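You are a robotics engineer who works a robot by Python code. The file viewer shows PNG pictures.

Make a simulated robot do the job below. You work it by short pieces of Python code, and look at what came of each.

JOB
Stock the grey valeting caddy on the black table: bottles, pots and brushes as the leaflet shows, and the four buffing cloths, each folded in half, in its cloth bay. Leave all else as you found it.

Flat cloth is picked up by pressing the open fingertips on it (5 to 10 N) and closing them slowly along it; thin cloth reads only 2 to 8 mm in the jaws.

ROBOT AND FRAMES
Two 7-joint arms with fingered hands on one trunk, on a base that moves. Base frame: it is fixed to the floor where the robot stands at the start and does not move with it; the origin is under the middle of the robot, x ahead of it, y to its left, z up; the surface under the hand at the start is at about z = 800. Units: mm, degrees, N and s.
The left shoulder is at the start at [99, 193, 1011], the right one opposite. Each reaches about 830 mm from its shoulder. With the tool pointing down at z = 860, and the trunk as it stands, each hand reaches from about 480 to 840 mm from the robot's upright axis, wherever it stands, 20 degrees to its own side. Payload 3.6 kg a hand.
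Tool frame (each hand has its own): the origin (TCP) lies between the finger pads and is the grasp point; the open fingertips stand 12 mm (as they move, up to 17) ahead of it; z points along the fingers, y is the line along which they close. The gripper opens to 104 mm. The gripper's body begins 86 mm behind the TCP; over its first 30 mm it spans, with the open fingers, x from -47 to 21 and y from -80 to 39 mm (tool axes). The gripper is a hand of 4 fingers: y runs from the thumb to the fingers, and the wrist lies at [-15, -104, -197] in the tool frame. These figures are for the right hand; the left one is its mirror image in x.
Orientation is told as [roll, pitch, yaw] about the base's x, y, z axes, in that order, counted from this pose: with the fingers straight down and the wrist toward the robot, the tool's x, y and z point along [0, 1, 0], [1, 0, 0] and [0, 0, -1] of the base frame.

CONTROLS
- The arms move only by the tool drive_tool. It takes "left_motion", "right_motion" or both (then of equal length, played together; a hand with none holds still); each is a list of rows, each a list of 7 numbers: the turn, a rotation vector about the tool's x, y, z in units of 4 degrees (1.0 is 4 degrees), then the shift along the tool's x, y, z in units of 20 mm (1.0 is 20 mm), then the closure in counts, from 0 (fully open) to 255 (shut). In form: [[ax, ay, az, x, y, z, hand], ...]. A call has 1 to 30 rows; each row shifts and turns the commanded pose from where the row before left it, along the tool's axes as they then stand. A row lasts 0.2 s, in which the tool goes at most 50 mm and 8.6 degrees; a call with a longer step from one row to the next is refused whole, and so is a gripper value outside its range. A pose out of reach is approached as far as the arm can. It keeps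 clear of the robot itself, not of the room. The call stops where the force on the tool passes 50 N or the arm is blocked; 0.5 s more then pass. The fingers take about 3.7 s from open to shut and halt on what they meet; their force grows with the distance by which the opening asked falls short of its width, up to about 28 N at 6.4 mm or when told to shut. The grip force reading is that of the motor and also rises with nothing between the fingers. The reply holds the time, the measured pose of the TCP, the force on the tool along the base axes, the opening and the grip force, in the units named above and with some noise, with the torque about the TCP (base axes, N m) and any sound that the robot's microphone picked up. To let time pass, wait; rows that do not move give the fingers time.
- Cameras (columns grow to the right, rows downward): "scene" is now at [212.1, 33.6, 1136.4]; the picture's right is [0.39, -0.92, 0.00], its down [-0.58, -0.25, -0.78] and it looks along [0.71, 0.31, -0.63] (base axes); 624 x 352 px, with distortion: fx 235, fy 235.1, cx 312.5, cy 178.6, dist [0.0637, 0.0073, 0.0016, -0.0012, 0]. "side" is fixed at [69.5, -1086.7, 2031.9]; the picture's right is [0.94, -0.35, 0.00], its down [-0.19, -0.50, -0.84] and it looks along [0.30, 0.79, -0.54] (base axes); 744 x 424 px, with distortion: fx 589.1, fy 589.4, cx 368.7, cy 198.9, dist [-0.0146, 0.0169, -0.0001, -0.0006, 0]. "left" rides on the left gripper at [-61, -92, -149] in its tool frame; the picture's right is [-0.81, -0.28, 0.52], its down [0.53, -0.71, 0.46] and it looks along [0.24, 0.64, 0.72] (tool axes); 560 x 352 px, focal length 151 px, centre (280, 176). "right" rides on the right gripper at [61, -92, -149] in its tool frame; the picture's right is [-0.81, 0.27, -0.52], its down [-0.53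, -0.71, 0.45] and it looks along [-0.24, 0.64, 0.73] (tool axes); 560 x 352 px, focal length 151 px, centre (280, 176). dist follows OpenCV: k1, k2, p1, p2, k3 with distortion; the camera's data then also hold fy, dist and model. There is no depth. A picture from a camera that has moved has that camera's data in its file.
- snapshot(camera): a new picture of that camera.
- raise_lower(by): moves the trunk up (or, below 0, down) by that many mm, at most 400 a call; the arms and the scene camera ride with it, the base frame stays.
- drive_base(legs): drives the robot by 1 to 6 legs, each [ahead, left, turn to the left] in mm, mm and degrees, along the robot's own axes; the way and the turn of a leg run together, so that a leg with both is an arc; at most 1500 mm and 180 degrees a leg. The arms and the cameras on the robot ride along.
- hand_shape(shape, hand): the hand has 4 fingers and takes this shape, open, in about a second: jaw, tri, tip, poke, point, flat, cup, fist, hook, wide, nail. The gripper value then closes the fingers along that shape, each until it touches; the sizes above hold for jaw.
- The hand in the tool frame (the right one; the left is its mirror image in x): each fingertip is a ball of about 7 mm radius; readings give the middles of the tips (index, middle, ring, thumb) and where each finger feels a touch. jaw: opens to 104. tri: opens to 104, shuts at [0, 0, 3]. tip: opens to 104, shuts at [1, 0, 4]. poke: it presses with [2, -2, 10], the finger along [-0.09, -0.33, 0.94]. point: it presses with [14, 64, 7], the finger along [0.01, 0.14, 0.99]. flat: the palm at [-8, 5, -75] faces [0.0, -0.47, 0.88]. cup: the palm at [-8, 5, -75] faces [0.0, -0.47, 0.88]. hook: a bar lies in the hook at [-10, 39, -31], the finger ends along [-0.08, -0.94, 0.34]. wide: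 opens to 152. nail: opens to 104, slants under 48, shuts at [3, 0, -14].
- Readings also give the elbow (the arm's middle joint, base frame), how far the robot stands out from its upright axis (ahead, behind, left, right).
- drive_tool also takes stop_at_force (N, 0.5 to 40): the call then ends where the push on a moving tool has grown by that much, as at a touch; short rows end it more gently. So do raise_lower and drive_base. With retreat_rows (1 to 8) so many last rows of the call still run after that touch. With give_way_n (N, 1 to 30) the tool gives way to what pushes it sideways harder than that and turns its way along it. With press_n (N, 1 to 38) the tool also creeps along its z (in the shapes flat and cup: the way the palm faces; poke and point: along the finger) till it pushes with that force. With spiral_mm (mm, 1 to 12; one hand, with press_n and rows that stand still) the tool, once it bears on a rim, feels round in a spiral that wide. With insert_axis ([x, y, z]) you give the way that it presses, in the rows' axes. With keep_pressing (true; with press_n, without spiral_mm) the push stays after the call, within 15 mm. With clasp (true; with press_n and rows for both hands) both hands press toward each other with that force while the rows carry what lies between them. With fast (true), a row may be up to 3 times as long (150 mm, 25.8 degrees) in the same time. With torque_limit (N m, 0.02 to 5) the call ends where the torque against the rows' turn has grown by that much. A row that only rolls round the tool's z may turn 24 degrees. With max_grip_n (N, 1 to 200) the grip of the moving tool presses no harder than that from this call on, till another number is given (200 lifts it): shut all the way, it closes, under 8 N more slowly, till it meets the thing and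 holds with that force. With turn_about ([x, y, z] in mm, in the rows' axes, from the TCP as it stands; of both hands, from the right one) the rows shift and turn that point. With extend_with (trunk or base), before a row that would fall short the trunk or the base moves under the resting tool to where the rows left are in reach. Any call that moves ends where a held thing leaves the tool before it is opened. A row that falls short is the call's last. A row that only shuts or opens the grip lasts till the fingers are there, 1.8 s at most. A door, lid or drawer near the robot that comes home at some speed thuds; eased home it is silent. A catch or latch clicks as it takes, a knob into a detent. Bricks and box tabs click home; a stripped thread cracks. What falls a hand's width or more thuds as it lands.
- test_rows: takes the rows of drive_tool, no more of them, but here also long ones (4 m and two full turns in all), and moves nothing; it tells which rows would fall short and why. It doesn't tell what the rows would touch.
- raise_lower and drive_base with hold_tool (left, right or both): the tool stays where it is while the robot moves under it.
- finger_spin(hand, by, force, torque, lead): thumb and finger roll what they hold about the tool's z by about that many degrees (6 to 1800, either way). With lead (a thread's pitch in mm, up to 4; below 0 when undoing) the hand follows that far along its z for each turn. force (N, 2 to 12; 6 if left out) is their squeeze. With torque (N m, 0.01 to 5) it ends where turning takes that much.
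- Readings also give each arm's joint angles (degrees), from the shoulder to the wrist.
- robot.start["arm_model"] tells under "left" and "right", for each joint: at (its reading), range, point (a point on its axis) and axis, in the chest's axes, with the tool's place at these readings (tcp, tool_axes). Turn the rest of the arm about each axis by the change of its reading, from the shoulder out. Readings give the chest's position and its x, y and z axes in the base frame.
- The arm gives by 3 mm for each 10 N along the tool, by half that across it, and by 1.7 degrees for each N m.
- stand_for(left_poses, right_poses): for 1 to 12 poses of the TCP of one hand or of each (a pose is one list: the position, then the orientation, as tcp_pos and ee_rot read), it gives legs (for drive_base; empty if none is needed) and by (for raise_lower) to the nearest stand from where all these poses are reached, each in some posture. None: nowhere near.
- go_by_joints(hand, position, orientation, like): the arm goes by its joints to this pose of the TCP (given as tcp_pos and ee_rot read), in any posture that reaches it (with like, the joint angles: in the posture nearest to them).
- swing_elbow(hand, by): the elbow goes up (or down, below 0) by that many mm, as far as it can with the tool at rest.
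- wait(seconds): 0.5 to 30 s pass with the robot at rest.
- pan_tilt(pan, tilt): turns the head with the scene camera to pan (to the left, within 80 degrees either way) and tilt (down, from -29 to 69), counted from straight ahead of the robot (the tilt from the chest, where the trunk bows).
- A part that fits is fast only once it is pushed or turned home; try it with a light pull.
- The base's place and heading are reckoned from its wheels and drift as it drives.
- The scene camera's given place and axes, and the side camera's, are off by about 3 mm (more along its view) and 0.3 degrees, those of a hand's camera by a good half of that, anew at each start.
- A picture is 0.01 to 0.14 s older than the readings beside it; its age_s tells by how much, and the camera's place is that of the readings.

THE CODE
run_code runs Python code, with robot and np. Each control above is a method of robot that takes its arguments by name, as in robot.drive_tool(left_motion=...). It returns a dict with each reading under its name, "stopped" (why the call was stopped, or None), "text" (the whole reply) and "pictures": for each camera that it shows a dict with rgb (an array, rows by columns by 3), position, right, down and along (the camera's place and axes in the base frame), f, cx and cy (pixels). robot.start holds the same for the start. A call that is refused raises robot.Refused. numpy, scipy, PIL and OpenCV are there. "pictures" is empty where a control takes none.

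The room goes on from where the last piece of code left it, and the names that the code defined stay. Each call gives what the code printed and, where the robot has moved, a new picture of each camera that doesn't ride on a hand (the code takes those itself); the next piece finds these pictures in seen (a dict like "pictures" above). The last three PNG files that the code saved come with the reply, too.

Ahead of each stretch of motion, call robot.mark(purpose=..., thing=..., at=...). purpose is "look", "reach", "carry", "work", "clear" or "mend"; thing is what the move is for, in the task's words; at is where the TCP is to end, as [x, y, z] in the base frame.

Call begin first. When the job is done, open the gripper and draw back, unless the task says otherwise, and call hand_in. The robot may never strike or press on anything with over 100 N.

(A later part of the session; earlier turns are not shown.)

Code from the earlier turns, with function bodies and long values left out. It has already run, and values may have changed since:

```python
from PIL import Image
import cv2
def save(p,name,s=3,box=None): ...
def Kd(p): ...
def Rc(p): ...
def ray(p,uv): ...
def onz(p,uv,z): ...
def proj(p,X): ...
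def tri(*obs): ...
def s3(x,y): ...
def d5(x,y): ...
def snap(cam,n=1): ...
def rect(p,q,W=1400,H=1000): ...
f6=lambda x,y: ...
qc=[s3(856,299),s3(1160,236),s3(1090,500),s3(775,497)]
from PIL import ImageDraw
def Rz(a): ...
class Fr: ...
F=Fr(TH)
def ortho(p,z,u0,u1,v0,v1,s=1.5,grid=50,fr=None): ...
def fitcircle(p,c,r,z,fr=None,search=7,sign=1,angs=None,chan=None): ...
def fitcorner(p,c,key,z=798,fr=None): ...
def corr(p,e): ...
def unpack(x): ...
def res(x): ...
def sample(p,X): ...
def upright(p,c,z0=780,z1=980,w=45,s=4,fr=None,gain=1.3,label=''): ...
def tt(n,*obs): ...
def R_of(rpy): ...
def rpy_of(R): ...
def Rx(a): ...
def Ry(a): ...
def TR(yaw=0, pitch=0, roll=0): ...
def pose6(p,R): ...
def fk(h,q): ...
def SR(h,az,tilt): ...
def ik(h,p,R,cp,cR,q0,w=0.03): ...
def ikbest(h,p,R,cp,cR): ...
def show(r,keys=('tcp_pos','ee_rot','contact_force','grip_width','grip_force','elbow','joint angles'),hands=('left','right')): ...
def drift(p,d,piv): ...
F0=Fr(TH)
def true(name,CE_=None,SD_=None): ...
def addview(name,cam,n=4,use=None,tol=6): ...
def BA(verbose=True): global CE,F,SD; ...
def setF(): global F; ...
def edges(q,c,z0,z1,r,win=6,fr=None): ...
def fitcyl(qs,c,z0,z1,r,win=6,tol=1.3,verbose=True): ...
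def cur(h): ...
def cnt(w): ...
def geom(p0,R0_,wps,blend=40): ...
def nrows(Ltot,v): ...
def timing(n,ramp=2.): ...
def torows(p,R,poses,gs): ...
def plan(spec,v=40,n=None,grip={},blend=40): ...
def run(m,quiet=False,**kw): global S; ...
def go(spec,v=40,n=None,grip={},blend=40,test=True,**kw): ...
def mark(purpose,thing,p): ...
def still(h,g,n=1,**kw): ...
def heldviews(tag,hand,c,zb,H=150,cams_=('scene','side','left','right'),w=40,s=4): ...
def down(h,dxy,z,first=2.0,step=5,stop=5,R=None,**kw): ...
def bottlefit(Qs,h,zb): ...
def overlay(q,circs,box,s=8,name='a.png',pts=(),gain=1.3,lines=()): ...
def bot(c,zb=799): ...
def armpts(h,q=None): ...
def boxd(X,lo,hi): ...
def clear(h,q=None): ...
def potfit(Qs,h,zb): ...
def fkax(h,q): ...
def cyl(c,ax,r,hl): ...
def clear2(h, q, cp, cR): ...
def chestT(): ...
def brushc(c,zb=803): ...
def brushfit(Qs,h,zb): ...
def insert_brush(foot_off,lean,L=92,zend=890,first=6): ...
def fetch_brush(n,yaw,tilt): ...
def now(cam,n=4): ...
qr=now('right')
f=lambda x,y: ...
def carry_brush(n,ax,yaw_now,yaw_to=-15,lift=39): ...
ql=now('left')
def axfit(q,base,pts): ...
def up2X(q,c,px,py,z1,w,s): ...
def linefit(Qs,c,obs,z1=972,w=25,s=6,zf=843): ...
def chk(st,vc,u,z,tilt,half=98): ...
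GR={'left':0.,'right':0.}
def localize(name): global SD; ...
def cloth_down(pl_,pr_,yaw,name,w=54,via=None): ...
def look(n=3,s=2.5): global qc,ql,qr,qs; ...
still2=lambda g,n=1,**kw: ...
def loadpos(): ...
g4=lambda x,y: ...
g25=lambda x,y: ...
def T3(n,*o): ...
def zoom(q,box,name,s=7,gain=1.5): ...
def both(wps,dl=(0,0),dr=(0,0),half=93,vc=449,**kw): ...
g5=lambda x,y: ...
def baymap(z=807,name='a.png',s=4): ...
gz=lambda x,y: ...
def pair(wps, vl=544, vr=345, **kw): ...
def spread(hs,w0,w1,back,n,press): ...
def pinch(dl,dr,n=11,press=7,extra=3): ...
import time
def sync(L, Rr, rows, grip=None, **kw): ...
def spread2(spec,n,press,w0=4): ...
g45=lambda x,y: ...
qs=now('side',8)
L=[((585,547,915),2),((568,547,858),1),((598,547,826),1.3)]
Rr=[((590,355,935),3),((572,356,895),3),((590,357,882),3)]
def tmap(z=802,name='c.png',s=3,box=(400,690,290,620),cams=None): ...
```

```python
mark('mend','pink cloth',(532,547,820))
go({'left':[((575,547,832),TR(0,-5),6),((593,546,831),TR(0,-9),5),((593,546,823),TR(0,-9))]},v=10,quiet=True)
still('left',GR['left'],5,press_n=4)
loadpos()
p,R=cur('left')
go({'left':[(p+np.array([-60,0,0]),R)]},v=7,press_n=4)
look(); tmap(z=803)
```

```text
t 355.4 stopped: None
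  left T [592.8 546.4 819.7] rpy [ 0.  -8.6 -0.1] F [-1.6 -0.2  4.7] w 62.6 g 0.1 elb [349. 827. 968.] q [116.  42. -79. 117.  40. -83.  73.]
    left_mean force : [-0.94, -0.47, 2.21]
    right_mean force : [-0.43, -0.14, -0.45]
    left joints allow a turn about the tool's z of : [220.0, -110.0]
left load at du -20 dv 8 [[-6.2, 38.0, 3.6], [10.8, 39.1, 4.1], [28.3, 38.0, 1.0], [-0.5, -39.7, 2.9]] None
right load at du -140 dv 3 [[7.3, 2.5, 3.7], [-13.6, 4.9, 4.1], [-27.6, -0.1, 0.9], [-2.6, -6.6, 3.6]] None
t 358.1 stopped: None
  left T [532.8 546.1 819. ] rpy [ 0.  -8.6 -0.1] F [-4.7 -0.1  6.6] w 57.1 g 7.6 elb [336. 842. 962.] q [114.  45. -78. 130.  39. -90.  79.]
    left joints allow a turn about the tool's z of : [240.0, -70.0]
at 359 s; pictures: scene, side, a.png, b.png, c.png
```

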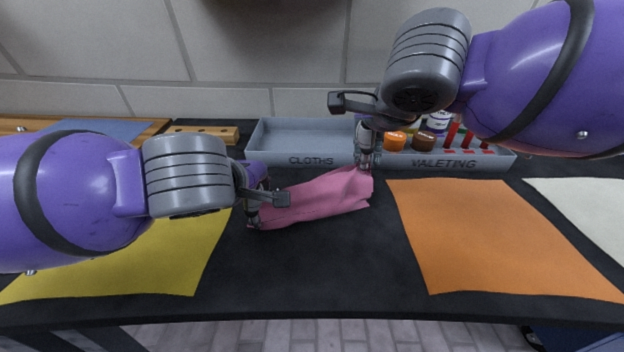

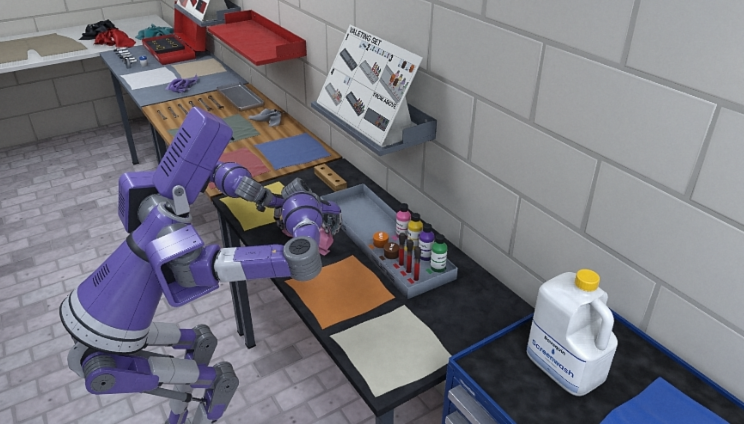

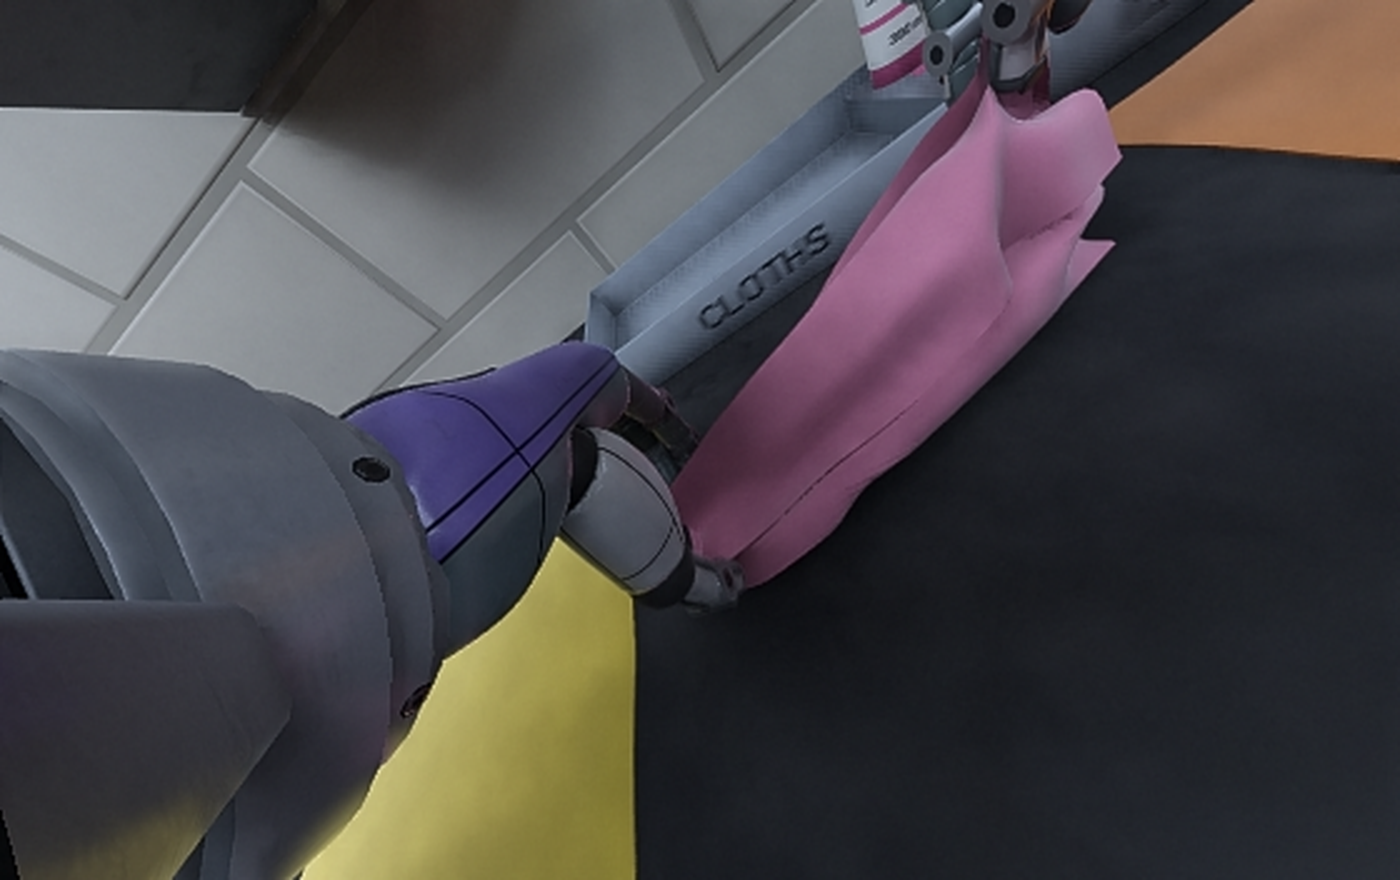

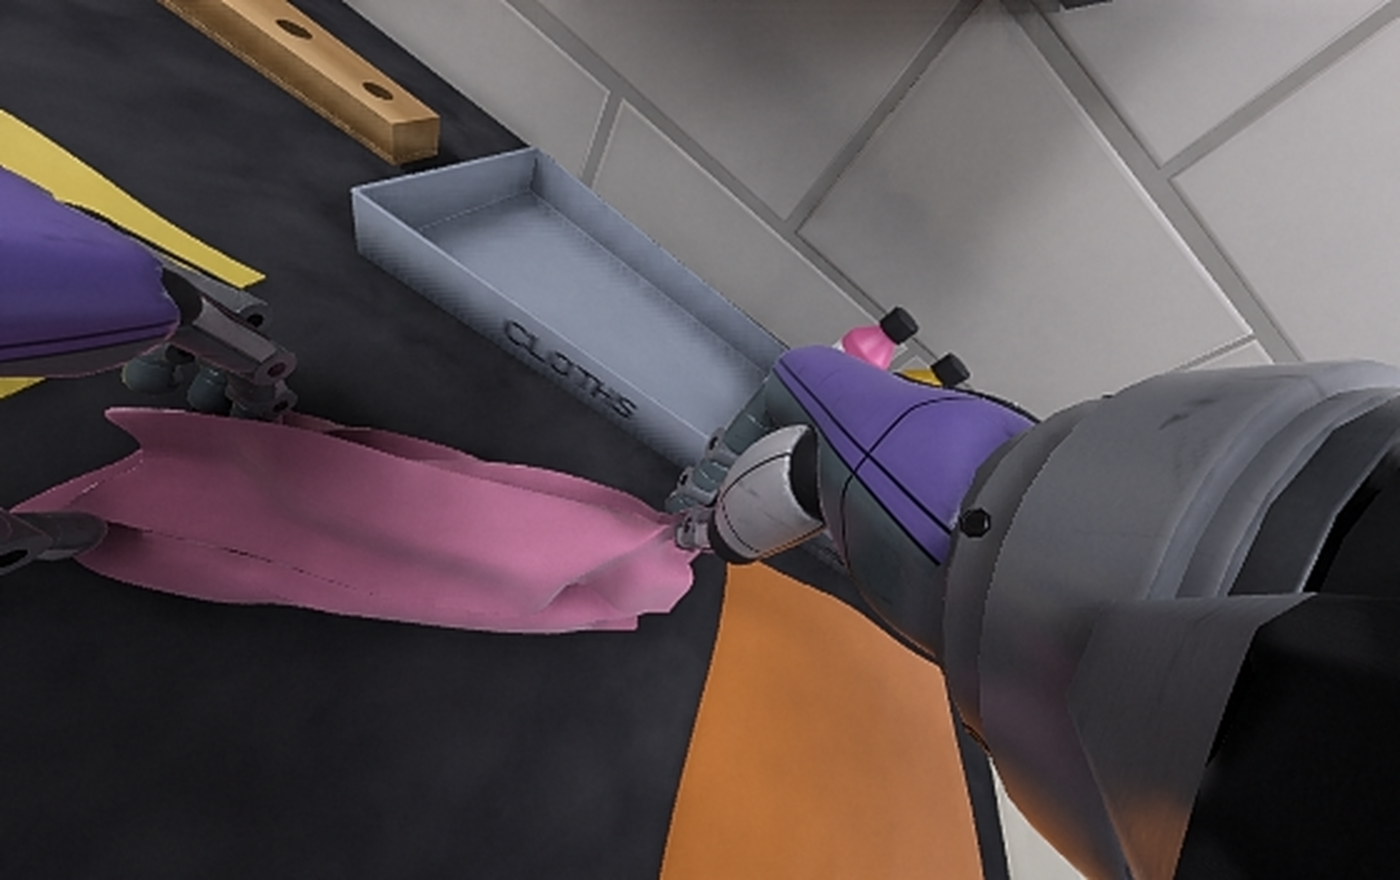

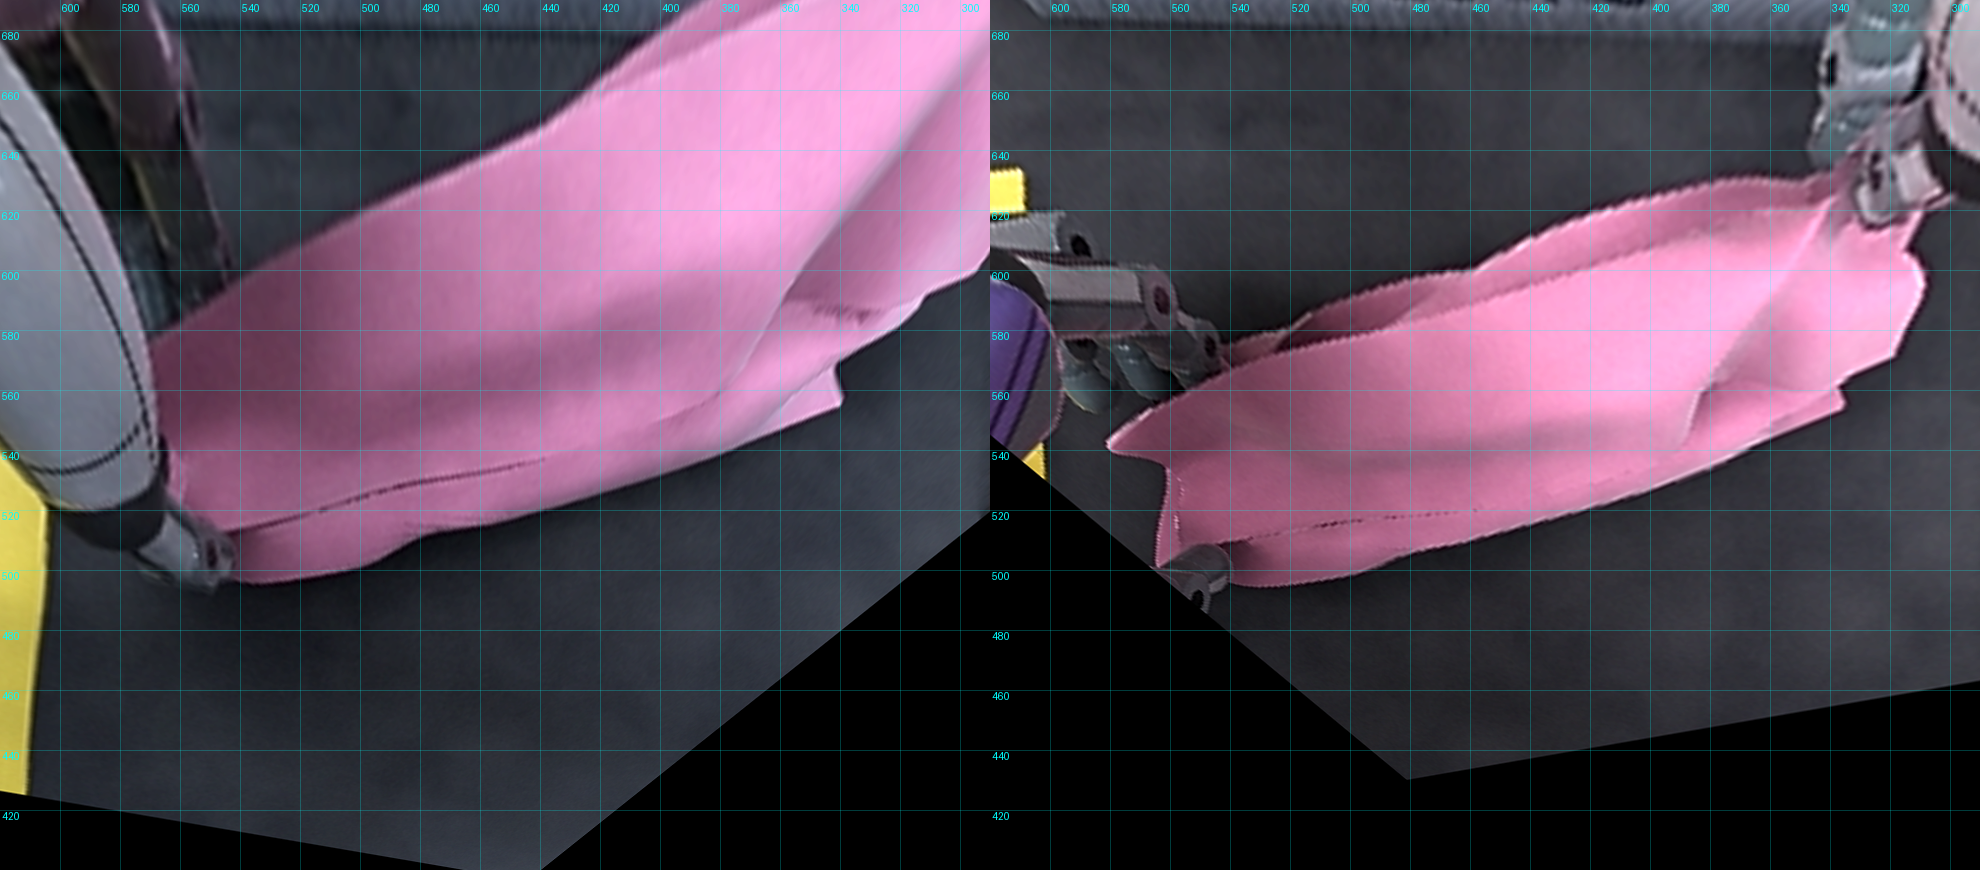

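```python
mark('mend','pink cloth',(530,530,1092))
p,R=cur('left')
go({'left':[(p+np.array([5,3,50]),TR(0,-5),25),((540,730,905),TR(0,-3))],
    'right':[((585,357,900),TR(0,-3),20),((560,430,1010),TR(0,-8),60),((530,520,1092),TR(0,-15))]},n=16)
time.sleep(1.5)
look()
zoom(qc,(192,0,432,260),'c.png',4,1.3)
```

```text
t 362.5 stopped: None
  left T [540.5 729.7 901.8] rpy [-0.2 -3.5 -0.1] F [-0.5 -0.2 -0.1] w 62.6 g 0.0 elb [ 217.  930. 1009.] q [119.  73. -65. 121.  68. -78.  46.]
  right T [ 530.8  520.3 1091.7] rpy [ -0.2 -14.6  -0.2] F [-0.5 -0.3 -0.8] w 0.0 g 28.1 elb [ 374.  229. 1172.] q [ 157.   10.  -76.   96. -111.  102.  -99.]
    left joints allow a turn about the tool's z of : [190.0, -150.0]
    right joints allow a turn about the tool's z of : [40.0, -60.0]
at 365 s; pictures: scene, side, a.png, b.png, c.png
```

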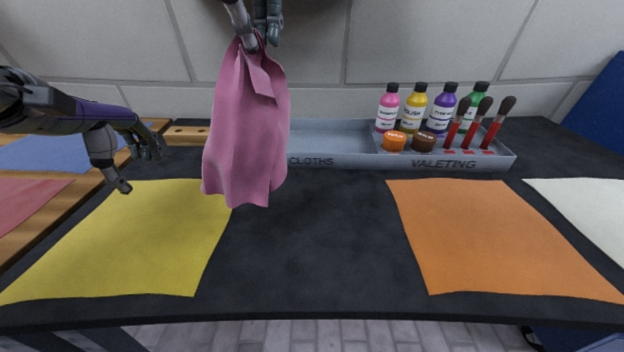

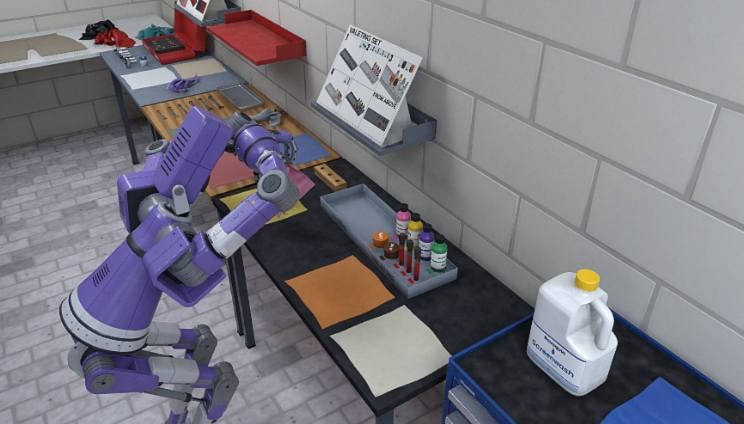

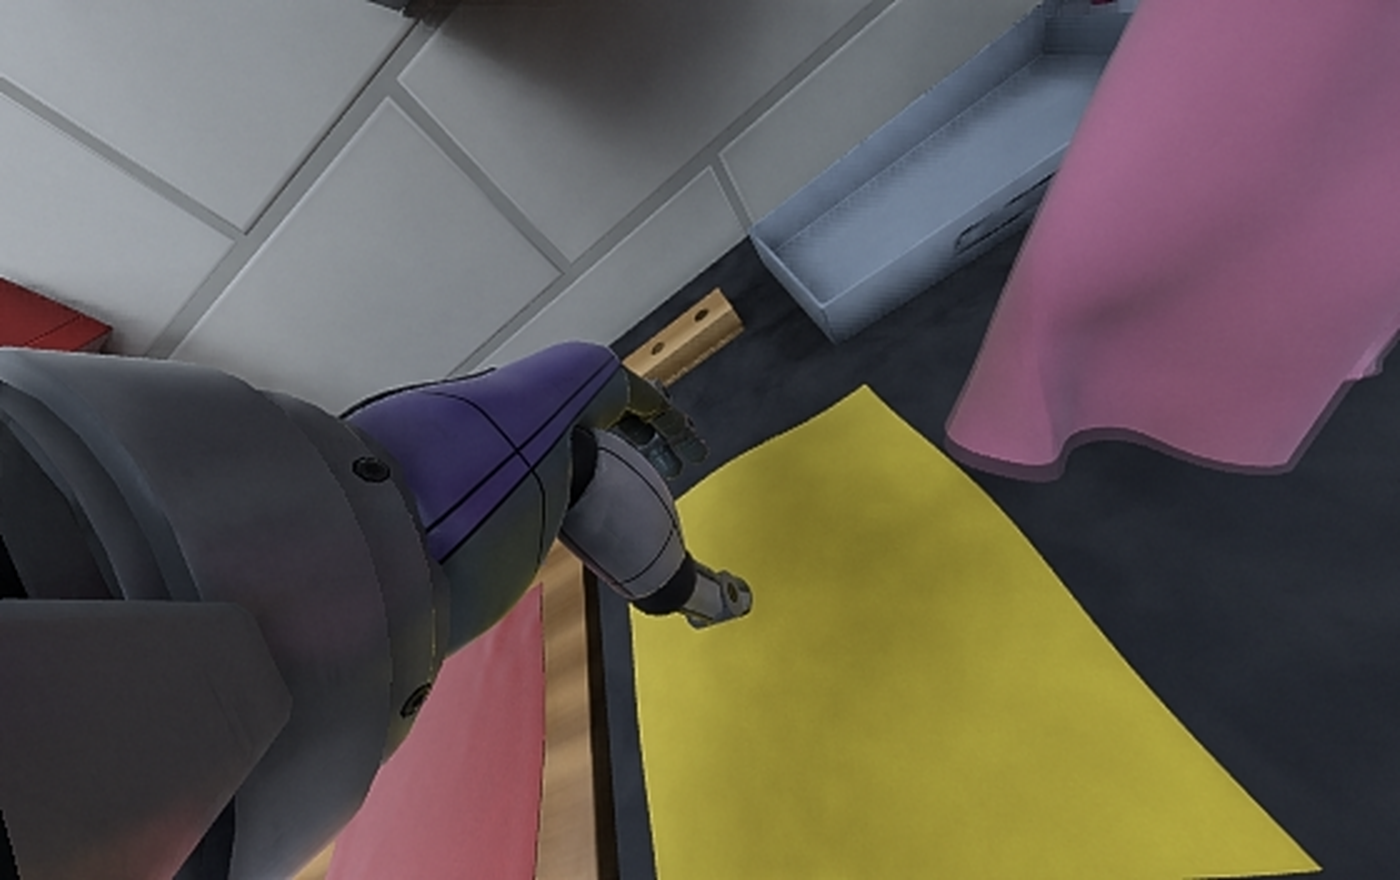

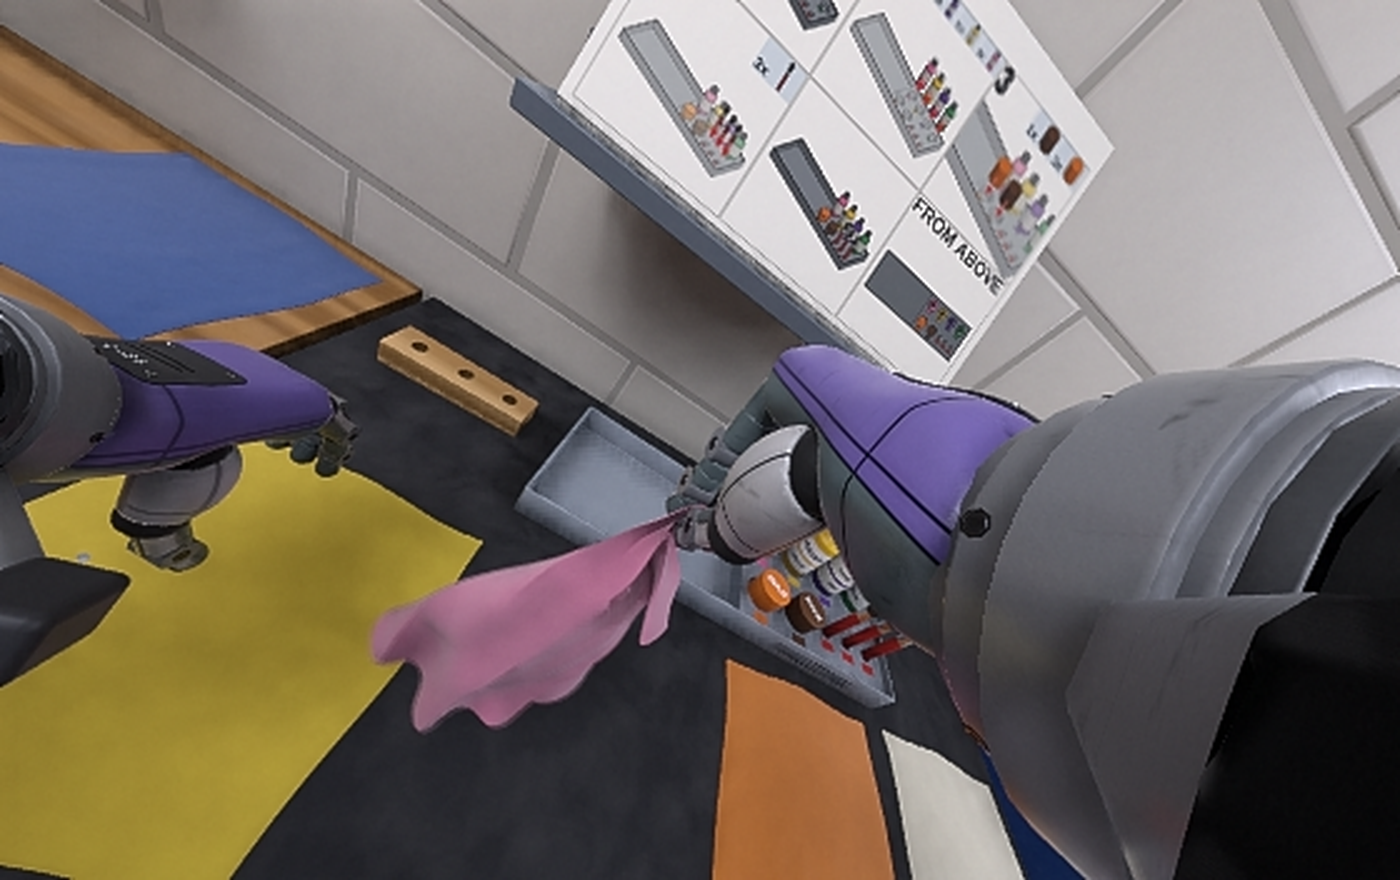

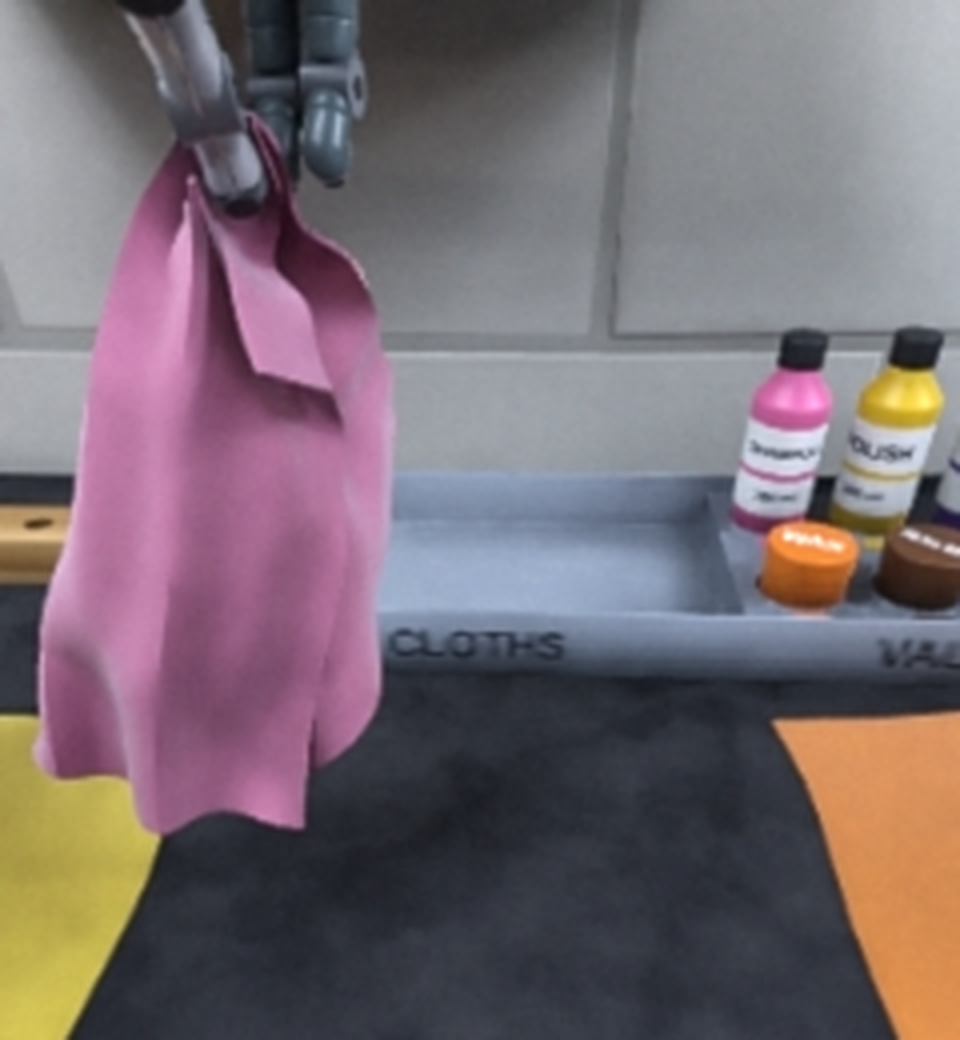

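```python
mark('mend','pink cloth',(530,342,905))
go({'right':[((530,505,1040),TR(0,-12),25),((530,410,955),TR(0,-6),50),((530,342,905),TR(0,-2))]},v=16)
look()
zoom(qc,(192,100,432,300),'c.png',4.5,1.3)
```

```text
t 369.4 stopped: None
  right T [531.7 342.5 904.7] rpy [ 0.2 -2.6  0.4] F [-0.4 -0.3 -0.3] w 0.0 g 28.4 elb [ 342.   50. 1052.] q [ 136.   46.  -83.  124. -116.   89. -103.]
    right joints allow a turn about the tool's z of : [300.0, -50.0]
at 370 s; pictures: scene, side, a.png, b.png, c.png
```

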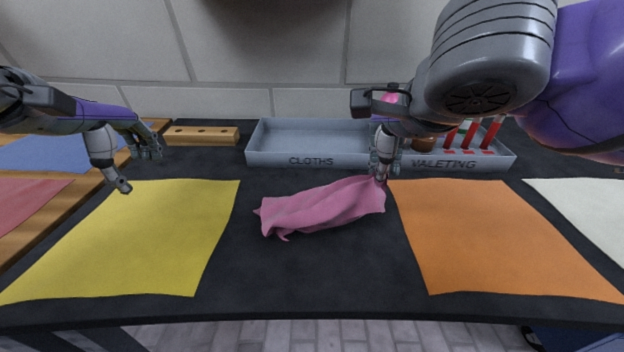

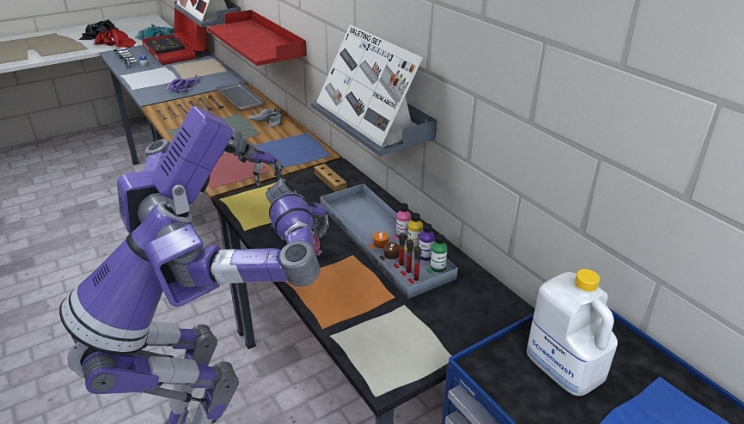

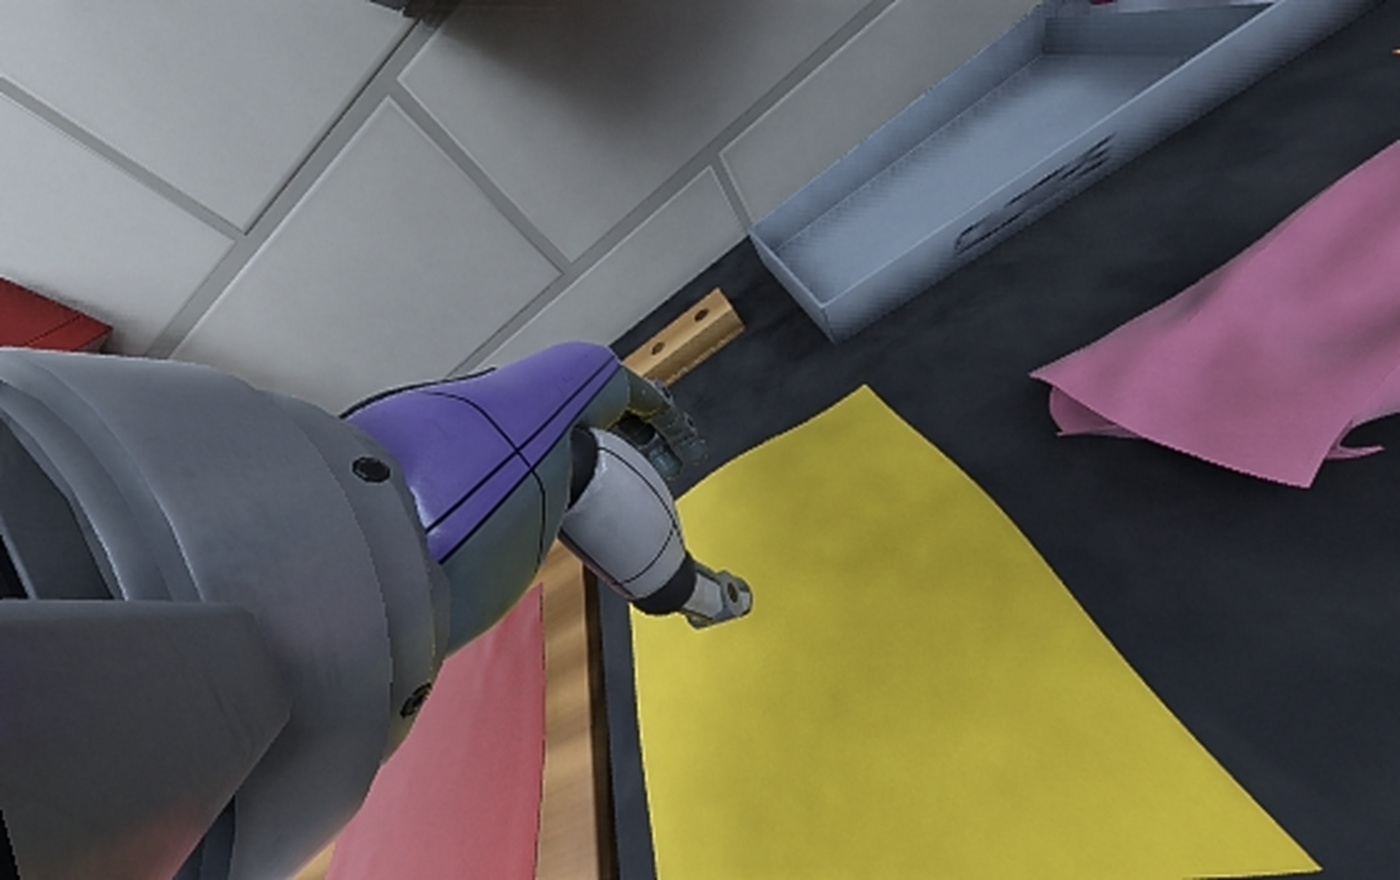

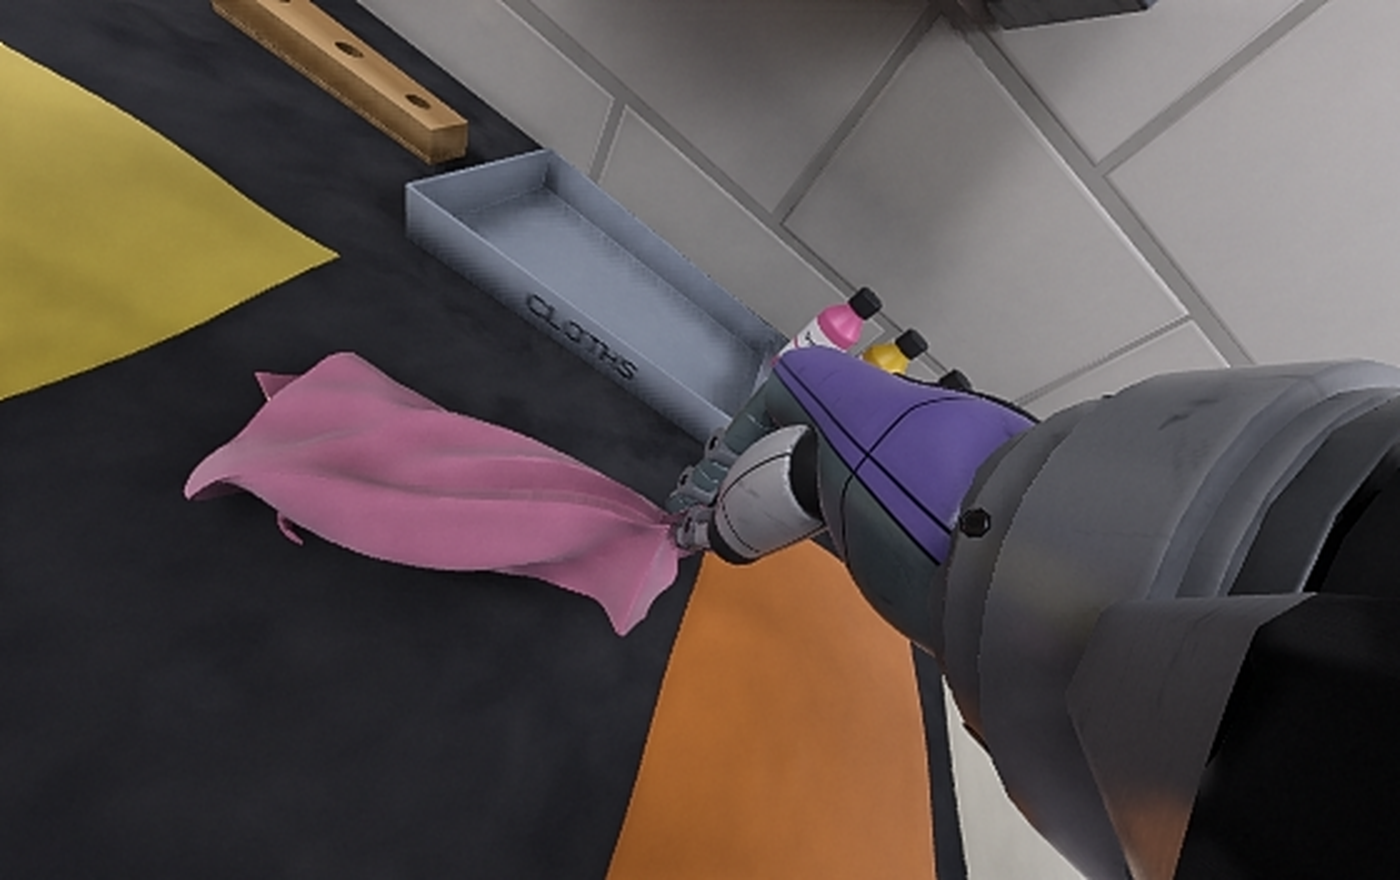

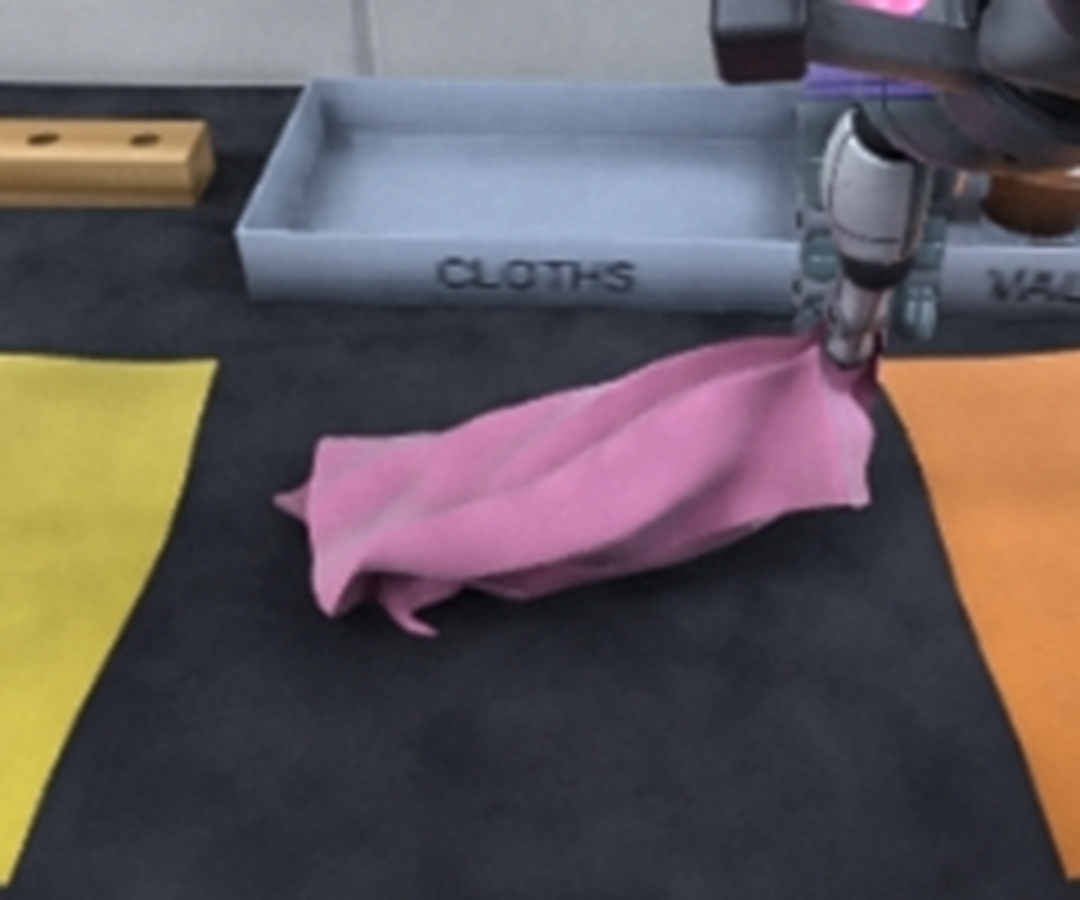

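```python
gc=lambda x,y:(192+(x+.5)/4.5-.5,100+(y+.5)/4.5-.5)
T3('nearcrest',(ql,g25(1309,488)),(qr,g25(186,497)),(qc,gc(332,617)))
T3('farcrest',(ql,g25(1030,375)),(qr,g25(338,353)),(qc,gc(322,438)))
T3('botcorner',(ql,g25(1057,435)),(qr,g25(256,373)),(qc,gc(274,499)))
T3('topcorner',(ql,g25(1383,450)),(qr,g25(302,544)),(qc,gc(438,634)))
T3('hem mid',(ql,g25(1140,438)),(qr,g25(268,402)))
A=Image.fromarray(ql['rgb']).crop((400,110,560,220)).resize((1280,880),Image.BICUBIC)
Image.fromarray(np.clip(np.array(A)*1.6,0,255).astype(np.uint8)).save('a.png')
A=Image.fromarray(qr['rgb']).crop((60,130,200,240)).resize((1120,880),Image.BICUBIC)
Image.fromarray(np.clip(np.array(A)*1.4,0,255).astype(np.uint8)).save('b.png')
```

```text
nearcrest [468.3 526.3 814.5] [array([0.4, 0.2]), array([0.7, 0.2]), array([-0.3, -0.2])]
farcrest [565.3 547.6 812.5] [array([1.4, 1. ]), array([ 1.7, -1. ]), array([-0.5,  0.1])]
botcorner [532.1 562.2 808.3] [array([ 0.4, -0.2]), array([ 0.7, -0.2]), array([-0.4,  0.3])]
topcorner [472.9 488.2 796.7] [array([ 0.3, -0.3]), array([ 0.1, -0.4]), array([-0. ,  0.3])]
hem mid [515.1 543.1 813.3] [array([-2.7, -2.7]), array([-2.9,  2.2])]
at 370 s; pictures: a.png, b.png
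```

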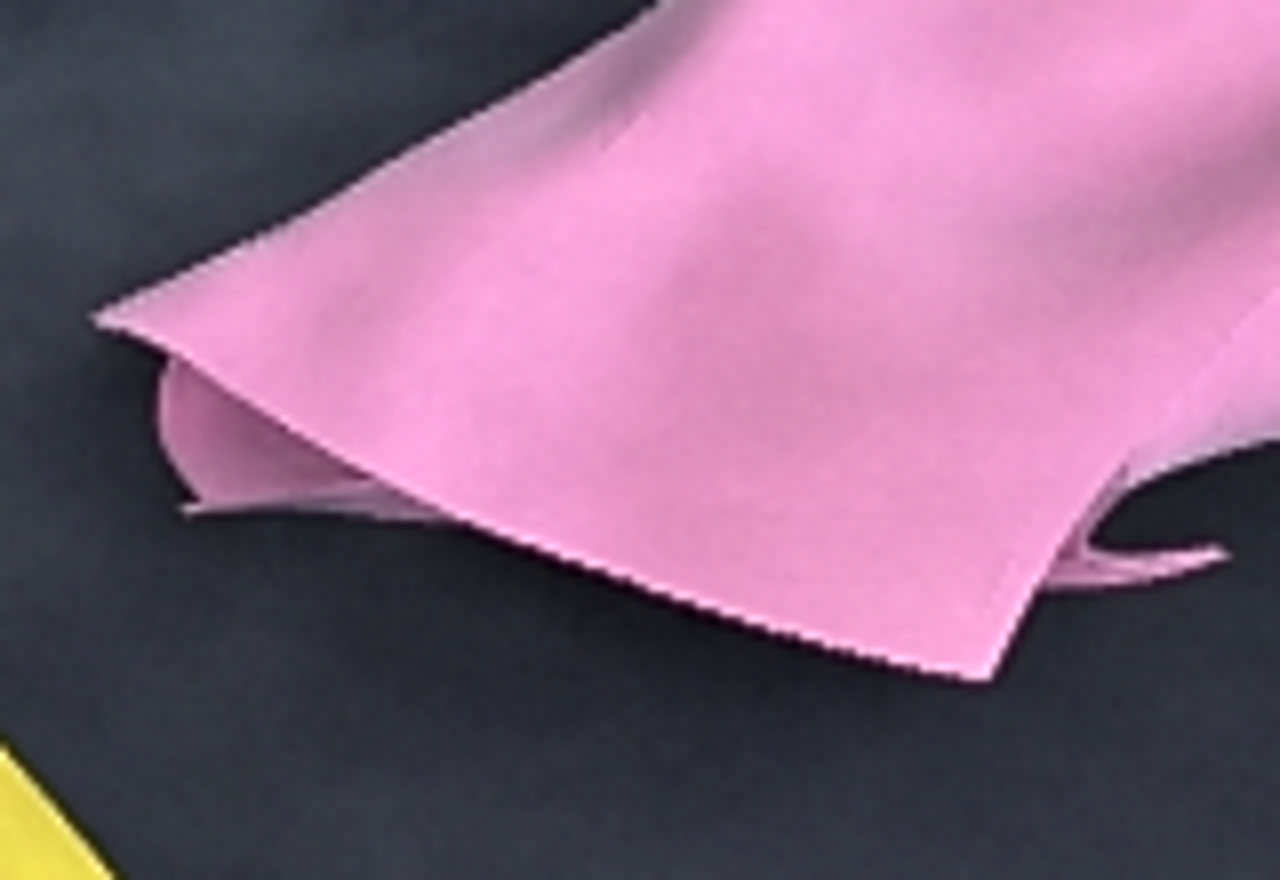

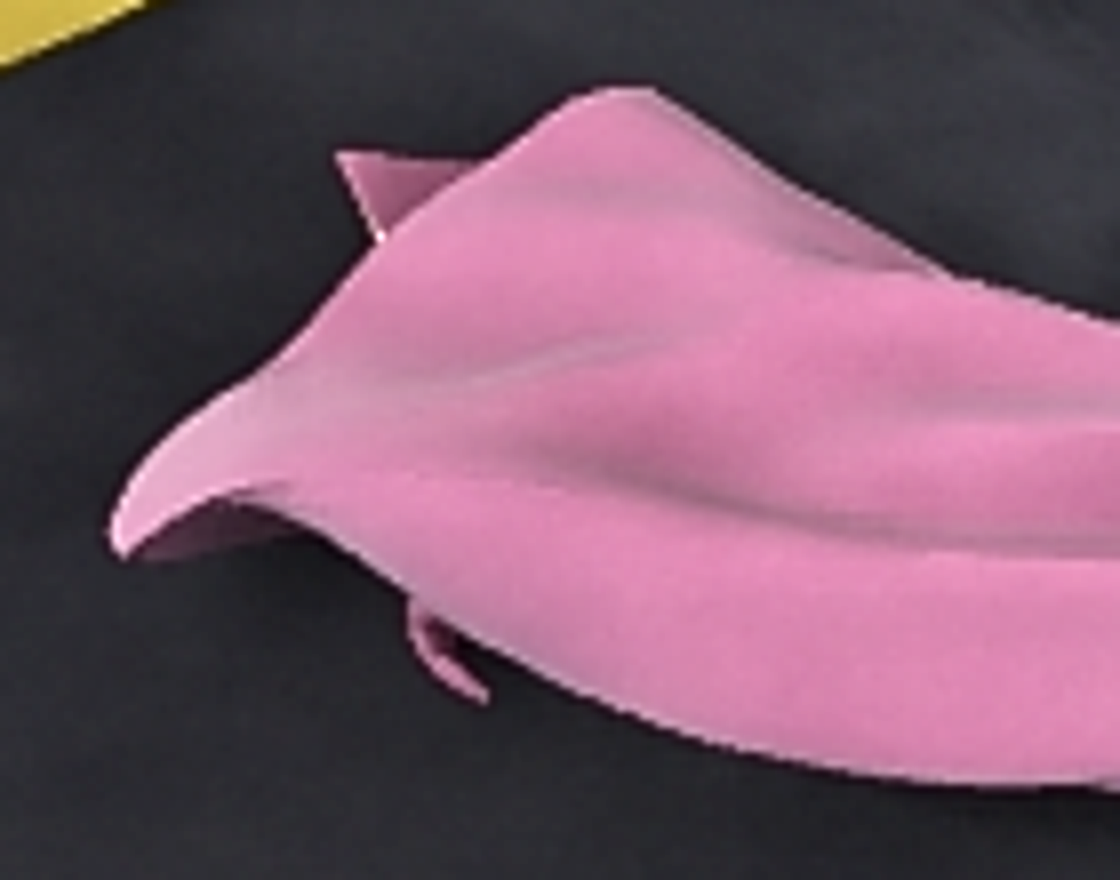

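```python
mark('mend','pink cloth',(478,521,814))
R=TR(0,-1.5)
go({'left':[((485,560,880),R,40),((477,521,850),R,15),((477,521,818),R)]},v=26,grip={'left':cnt(42)})
still('left',GR['left'],5,press_n=4)
loadpos()
look()
zoom(qc,(232,170,352,260),'c.png',8,1.3)
```

```text
t 372.3 stopped: None
  left T [477.5 521.  817.6] rpy [ 0.3 -1.4  0.2] F [-0.5 -0.4  0.3] w 42.9 g 0.0 elb [354. 821. 968.] q [116.  40. -78. 135.  48. -99.  87.]
    left joints allow a turn about the tool's z of : [250.0, -70.0]
t 373.9 stopped: None
  left T [478.1 520.8 813.6] rpy [ 0.2 -1.6  0.2] F [-1.1 -0.4  4.7] w 43.2 g 0.0 elb [353. 821. 965.] q [116.  40. -79. 135.  47. -99.  87.]
    left_mean force : [-0.57, -0.64, 2.04]
    left_touch : [None, None, None, [-3.4, -31.2, 12.1]]
    right_mean force : [0.01, -0.18, -0.64]
    left joints allow a turn about the tool's z of : [250.0, -80.0]
left load at du 25 dv 6 [[-5.6, 28.0, 4.0], [11.1, 28.2, 3.3], [28.0, 29.3, 1.1], [-0.3, -28.7, 2.8]] [None, None, None, [-3.4, -31.2, 12.1]]
right load at du -36 dv -36 [[7.3, 2.5, 3.7], [-13.6, 4.9, 4.1], [-27.6, -0.1, 0.9], [-2.6, -6.6, 3.6]] None
at 374 s; pictures: scene, side, a.png, b.png, c.png
```

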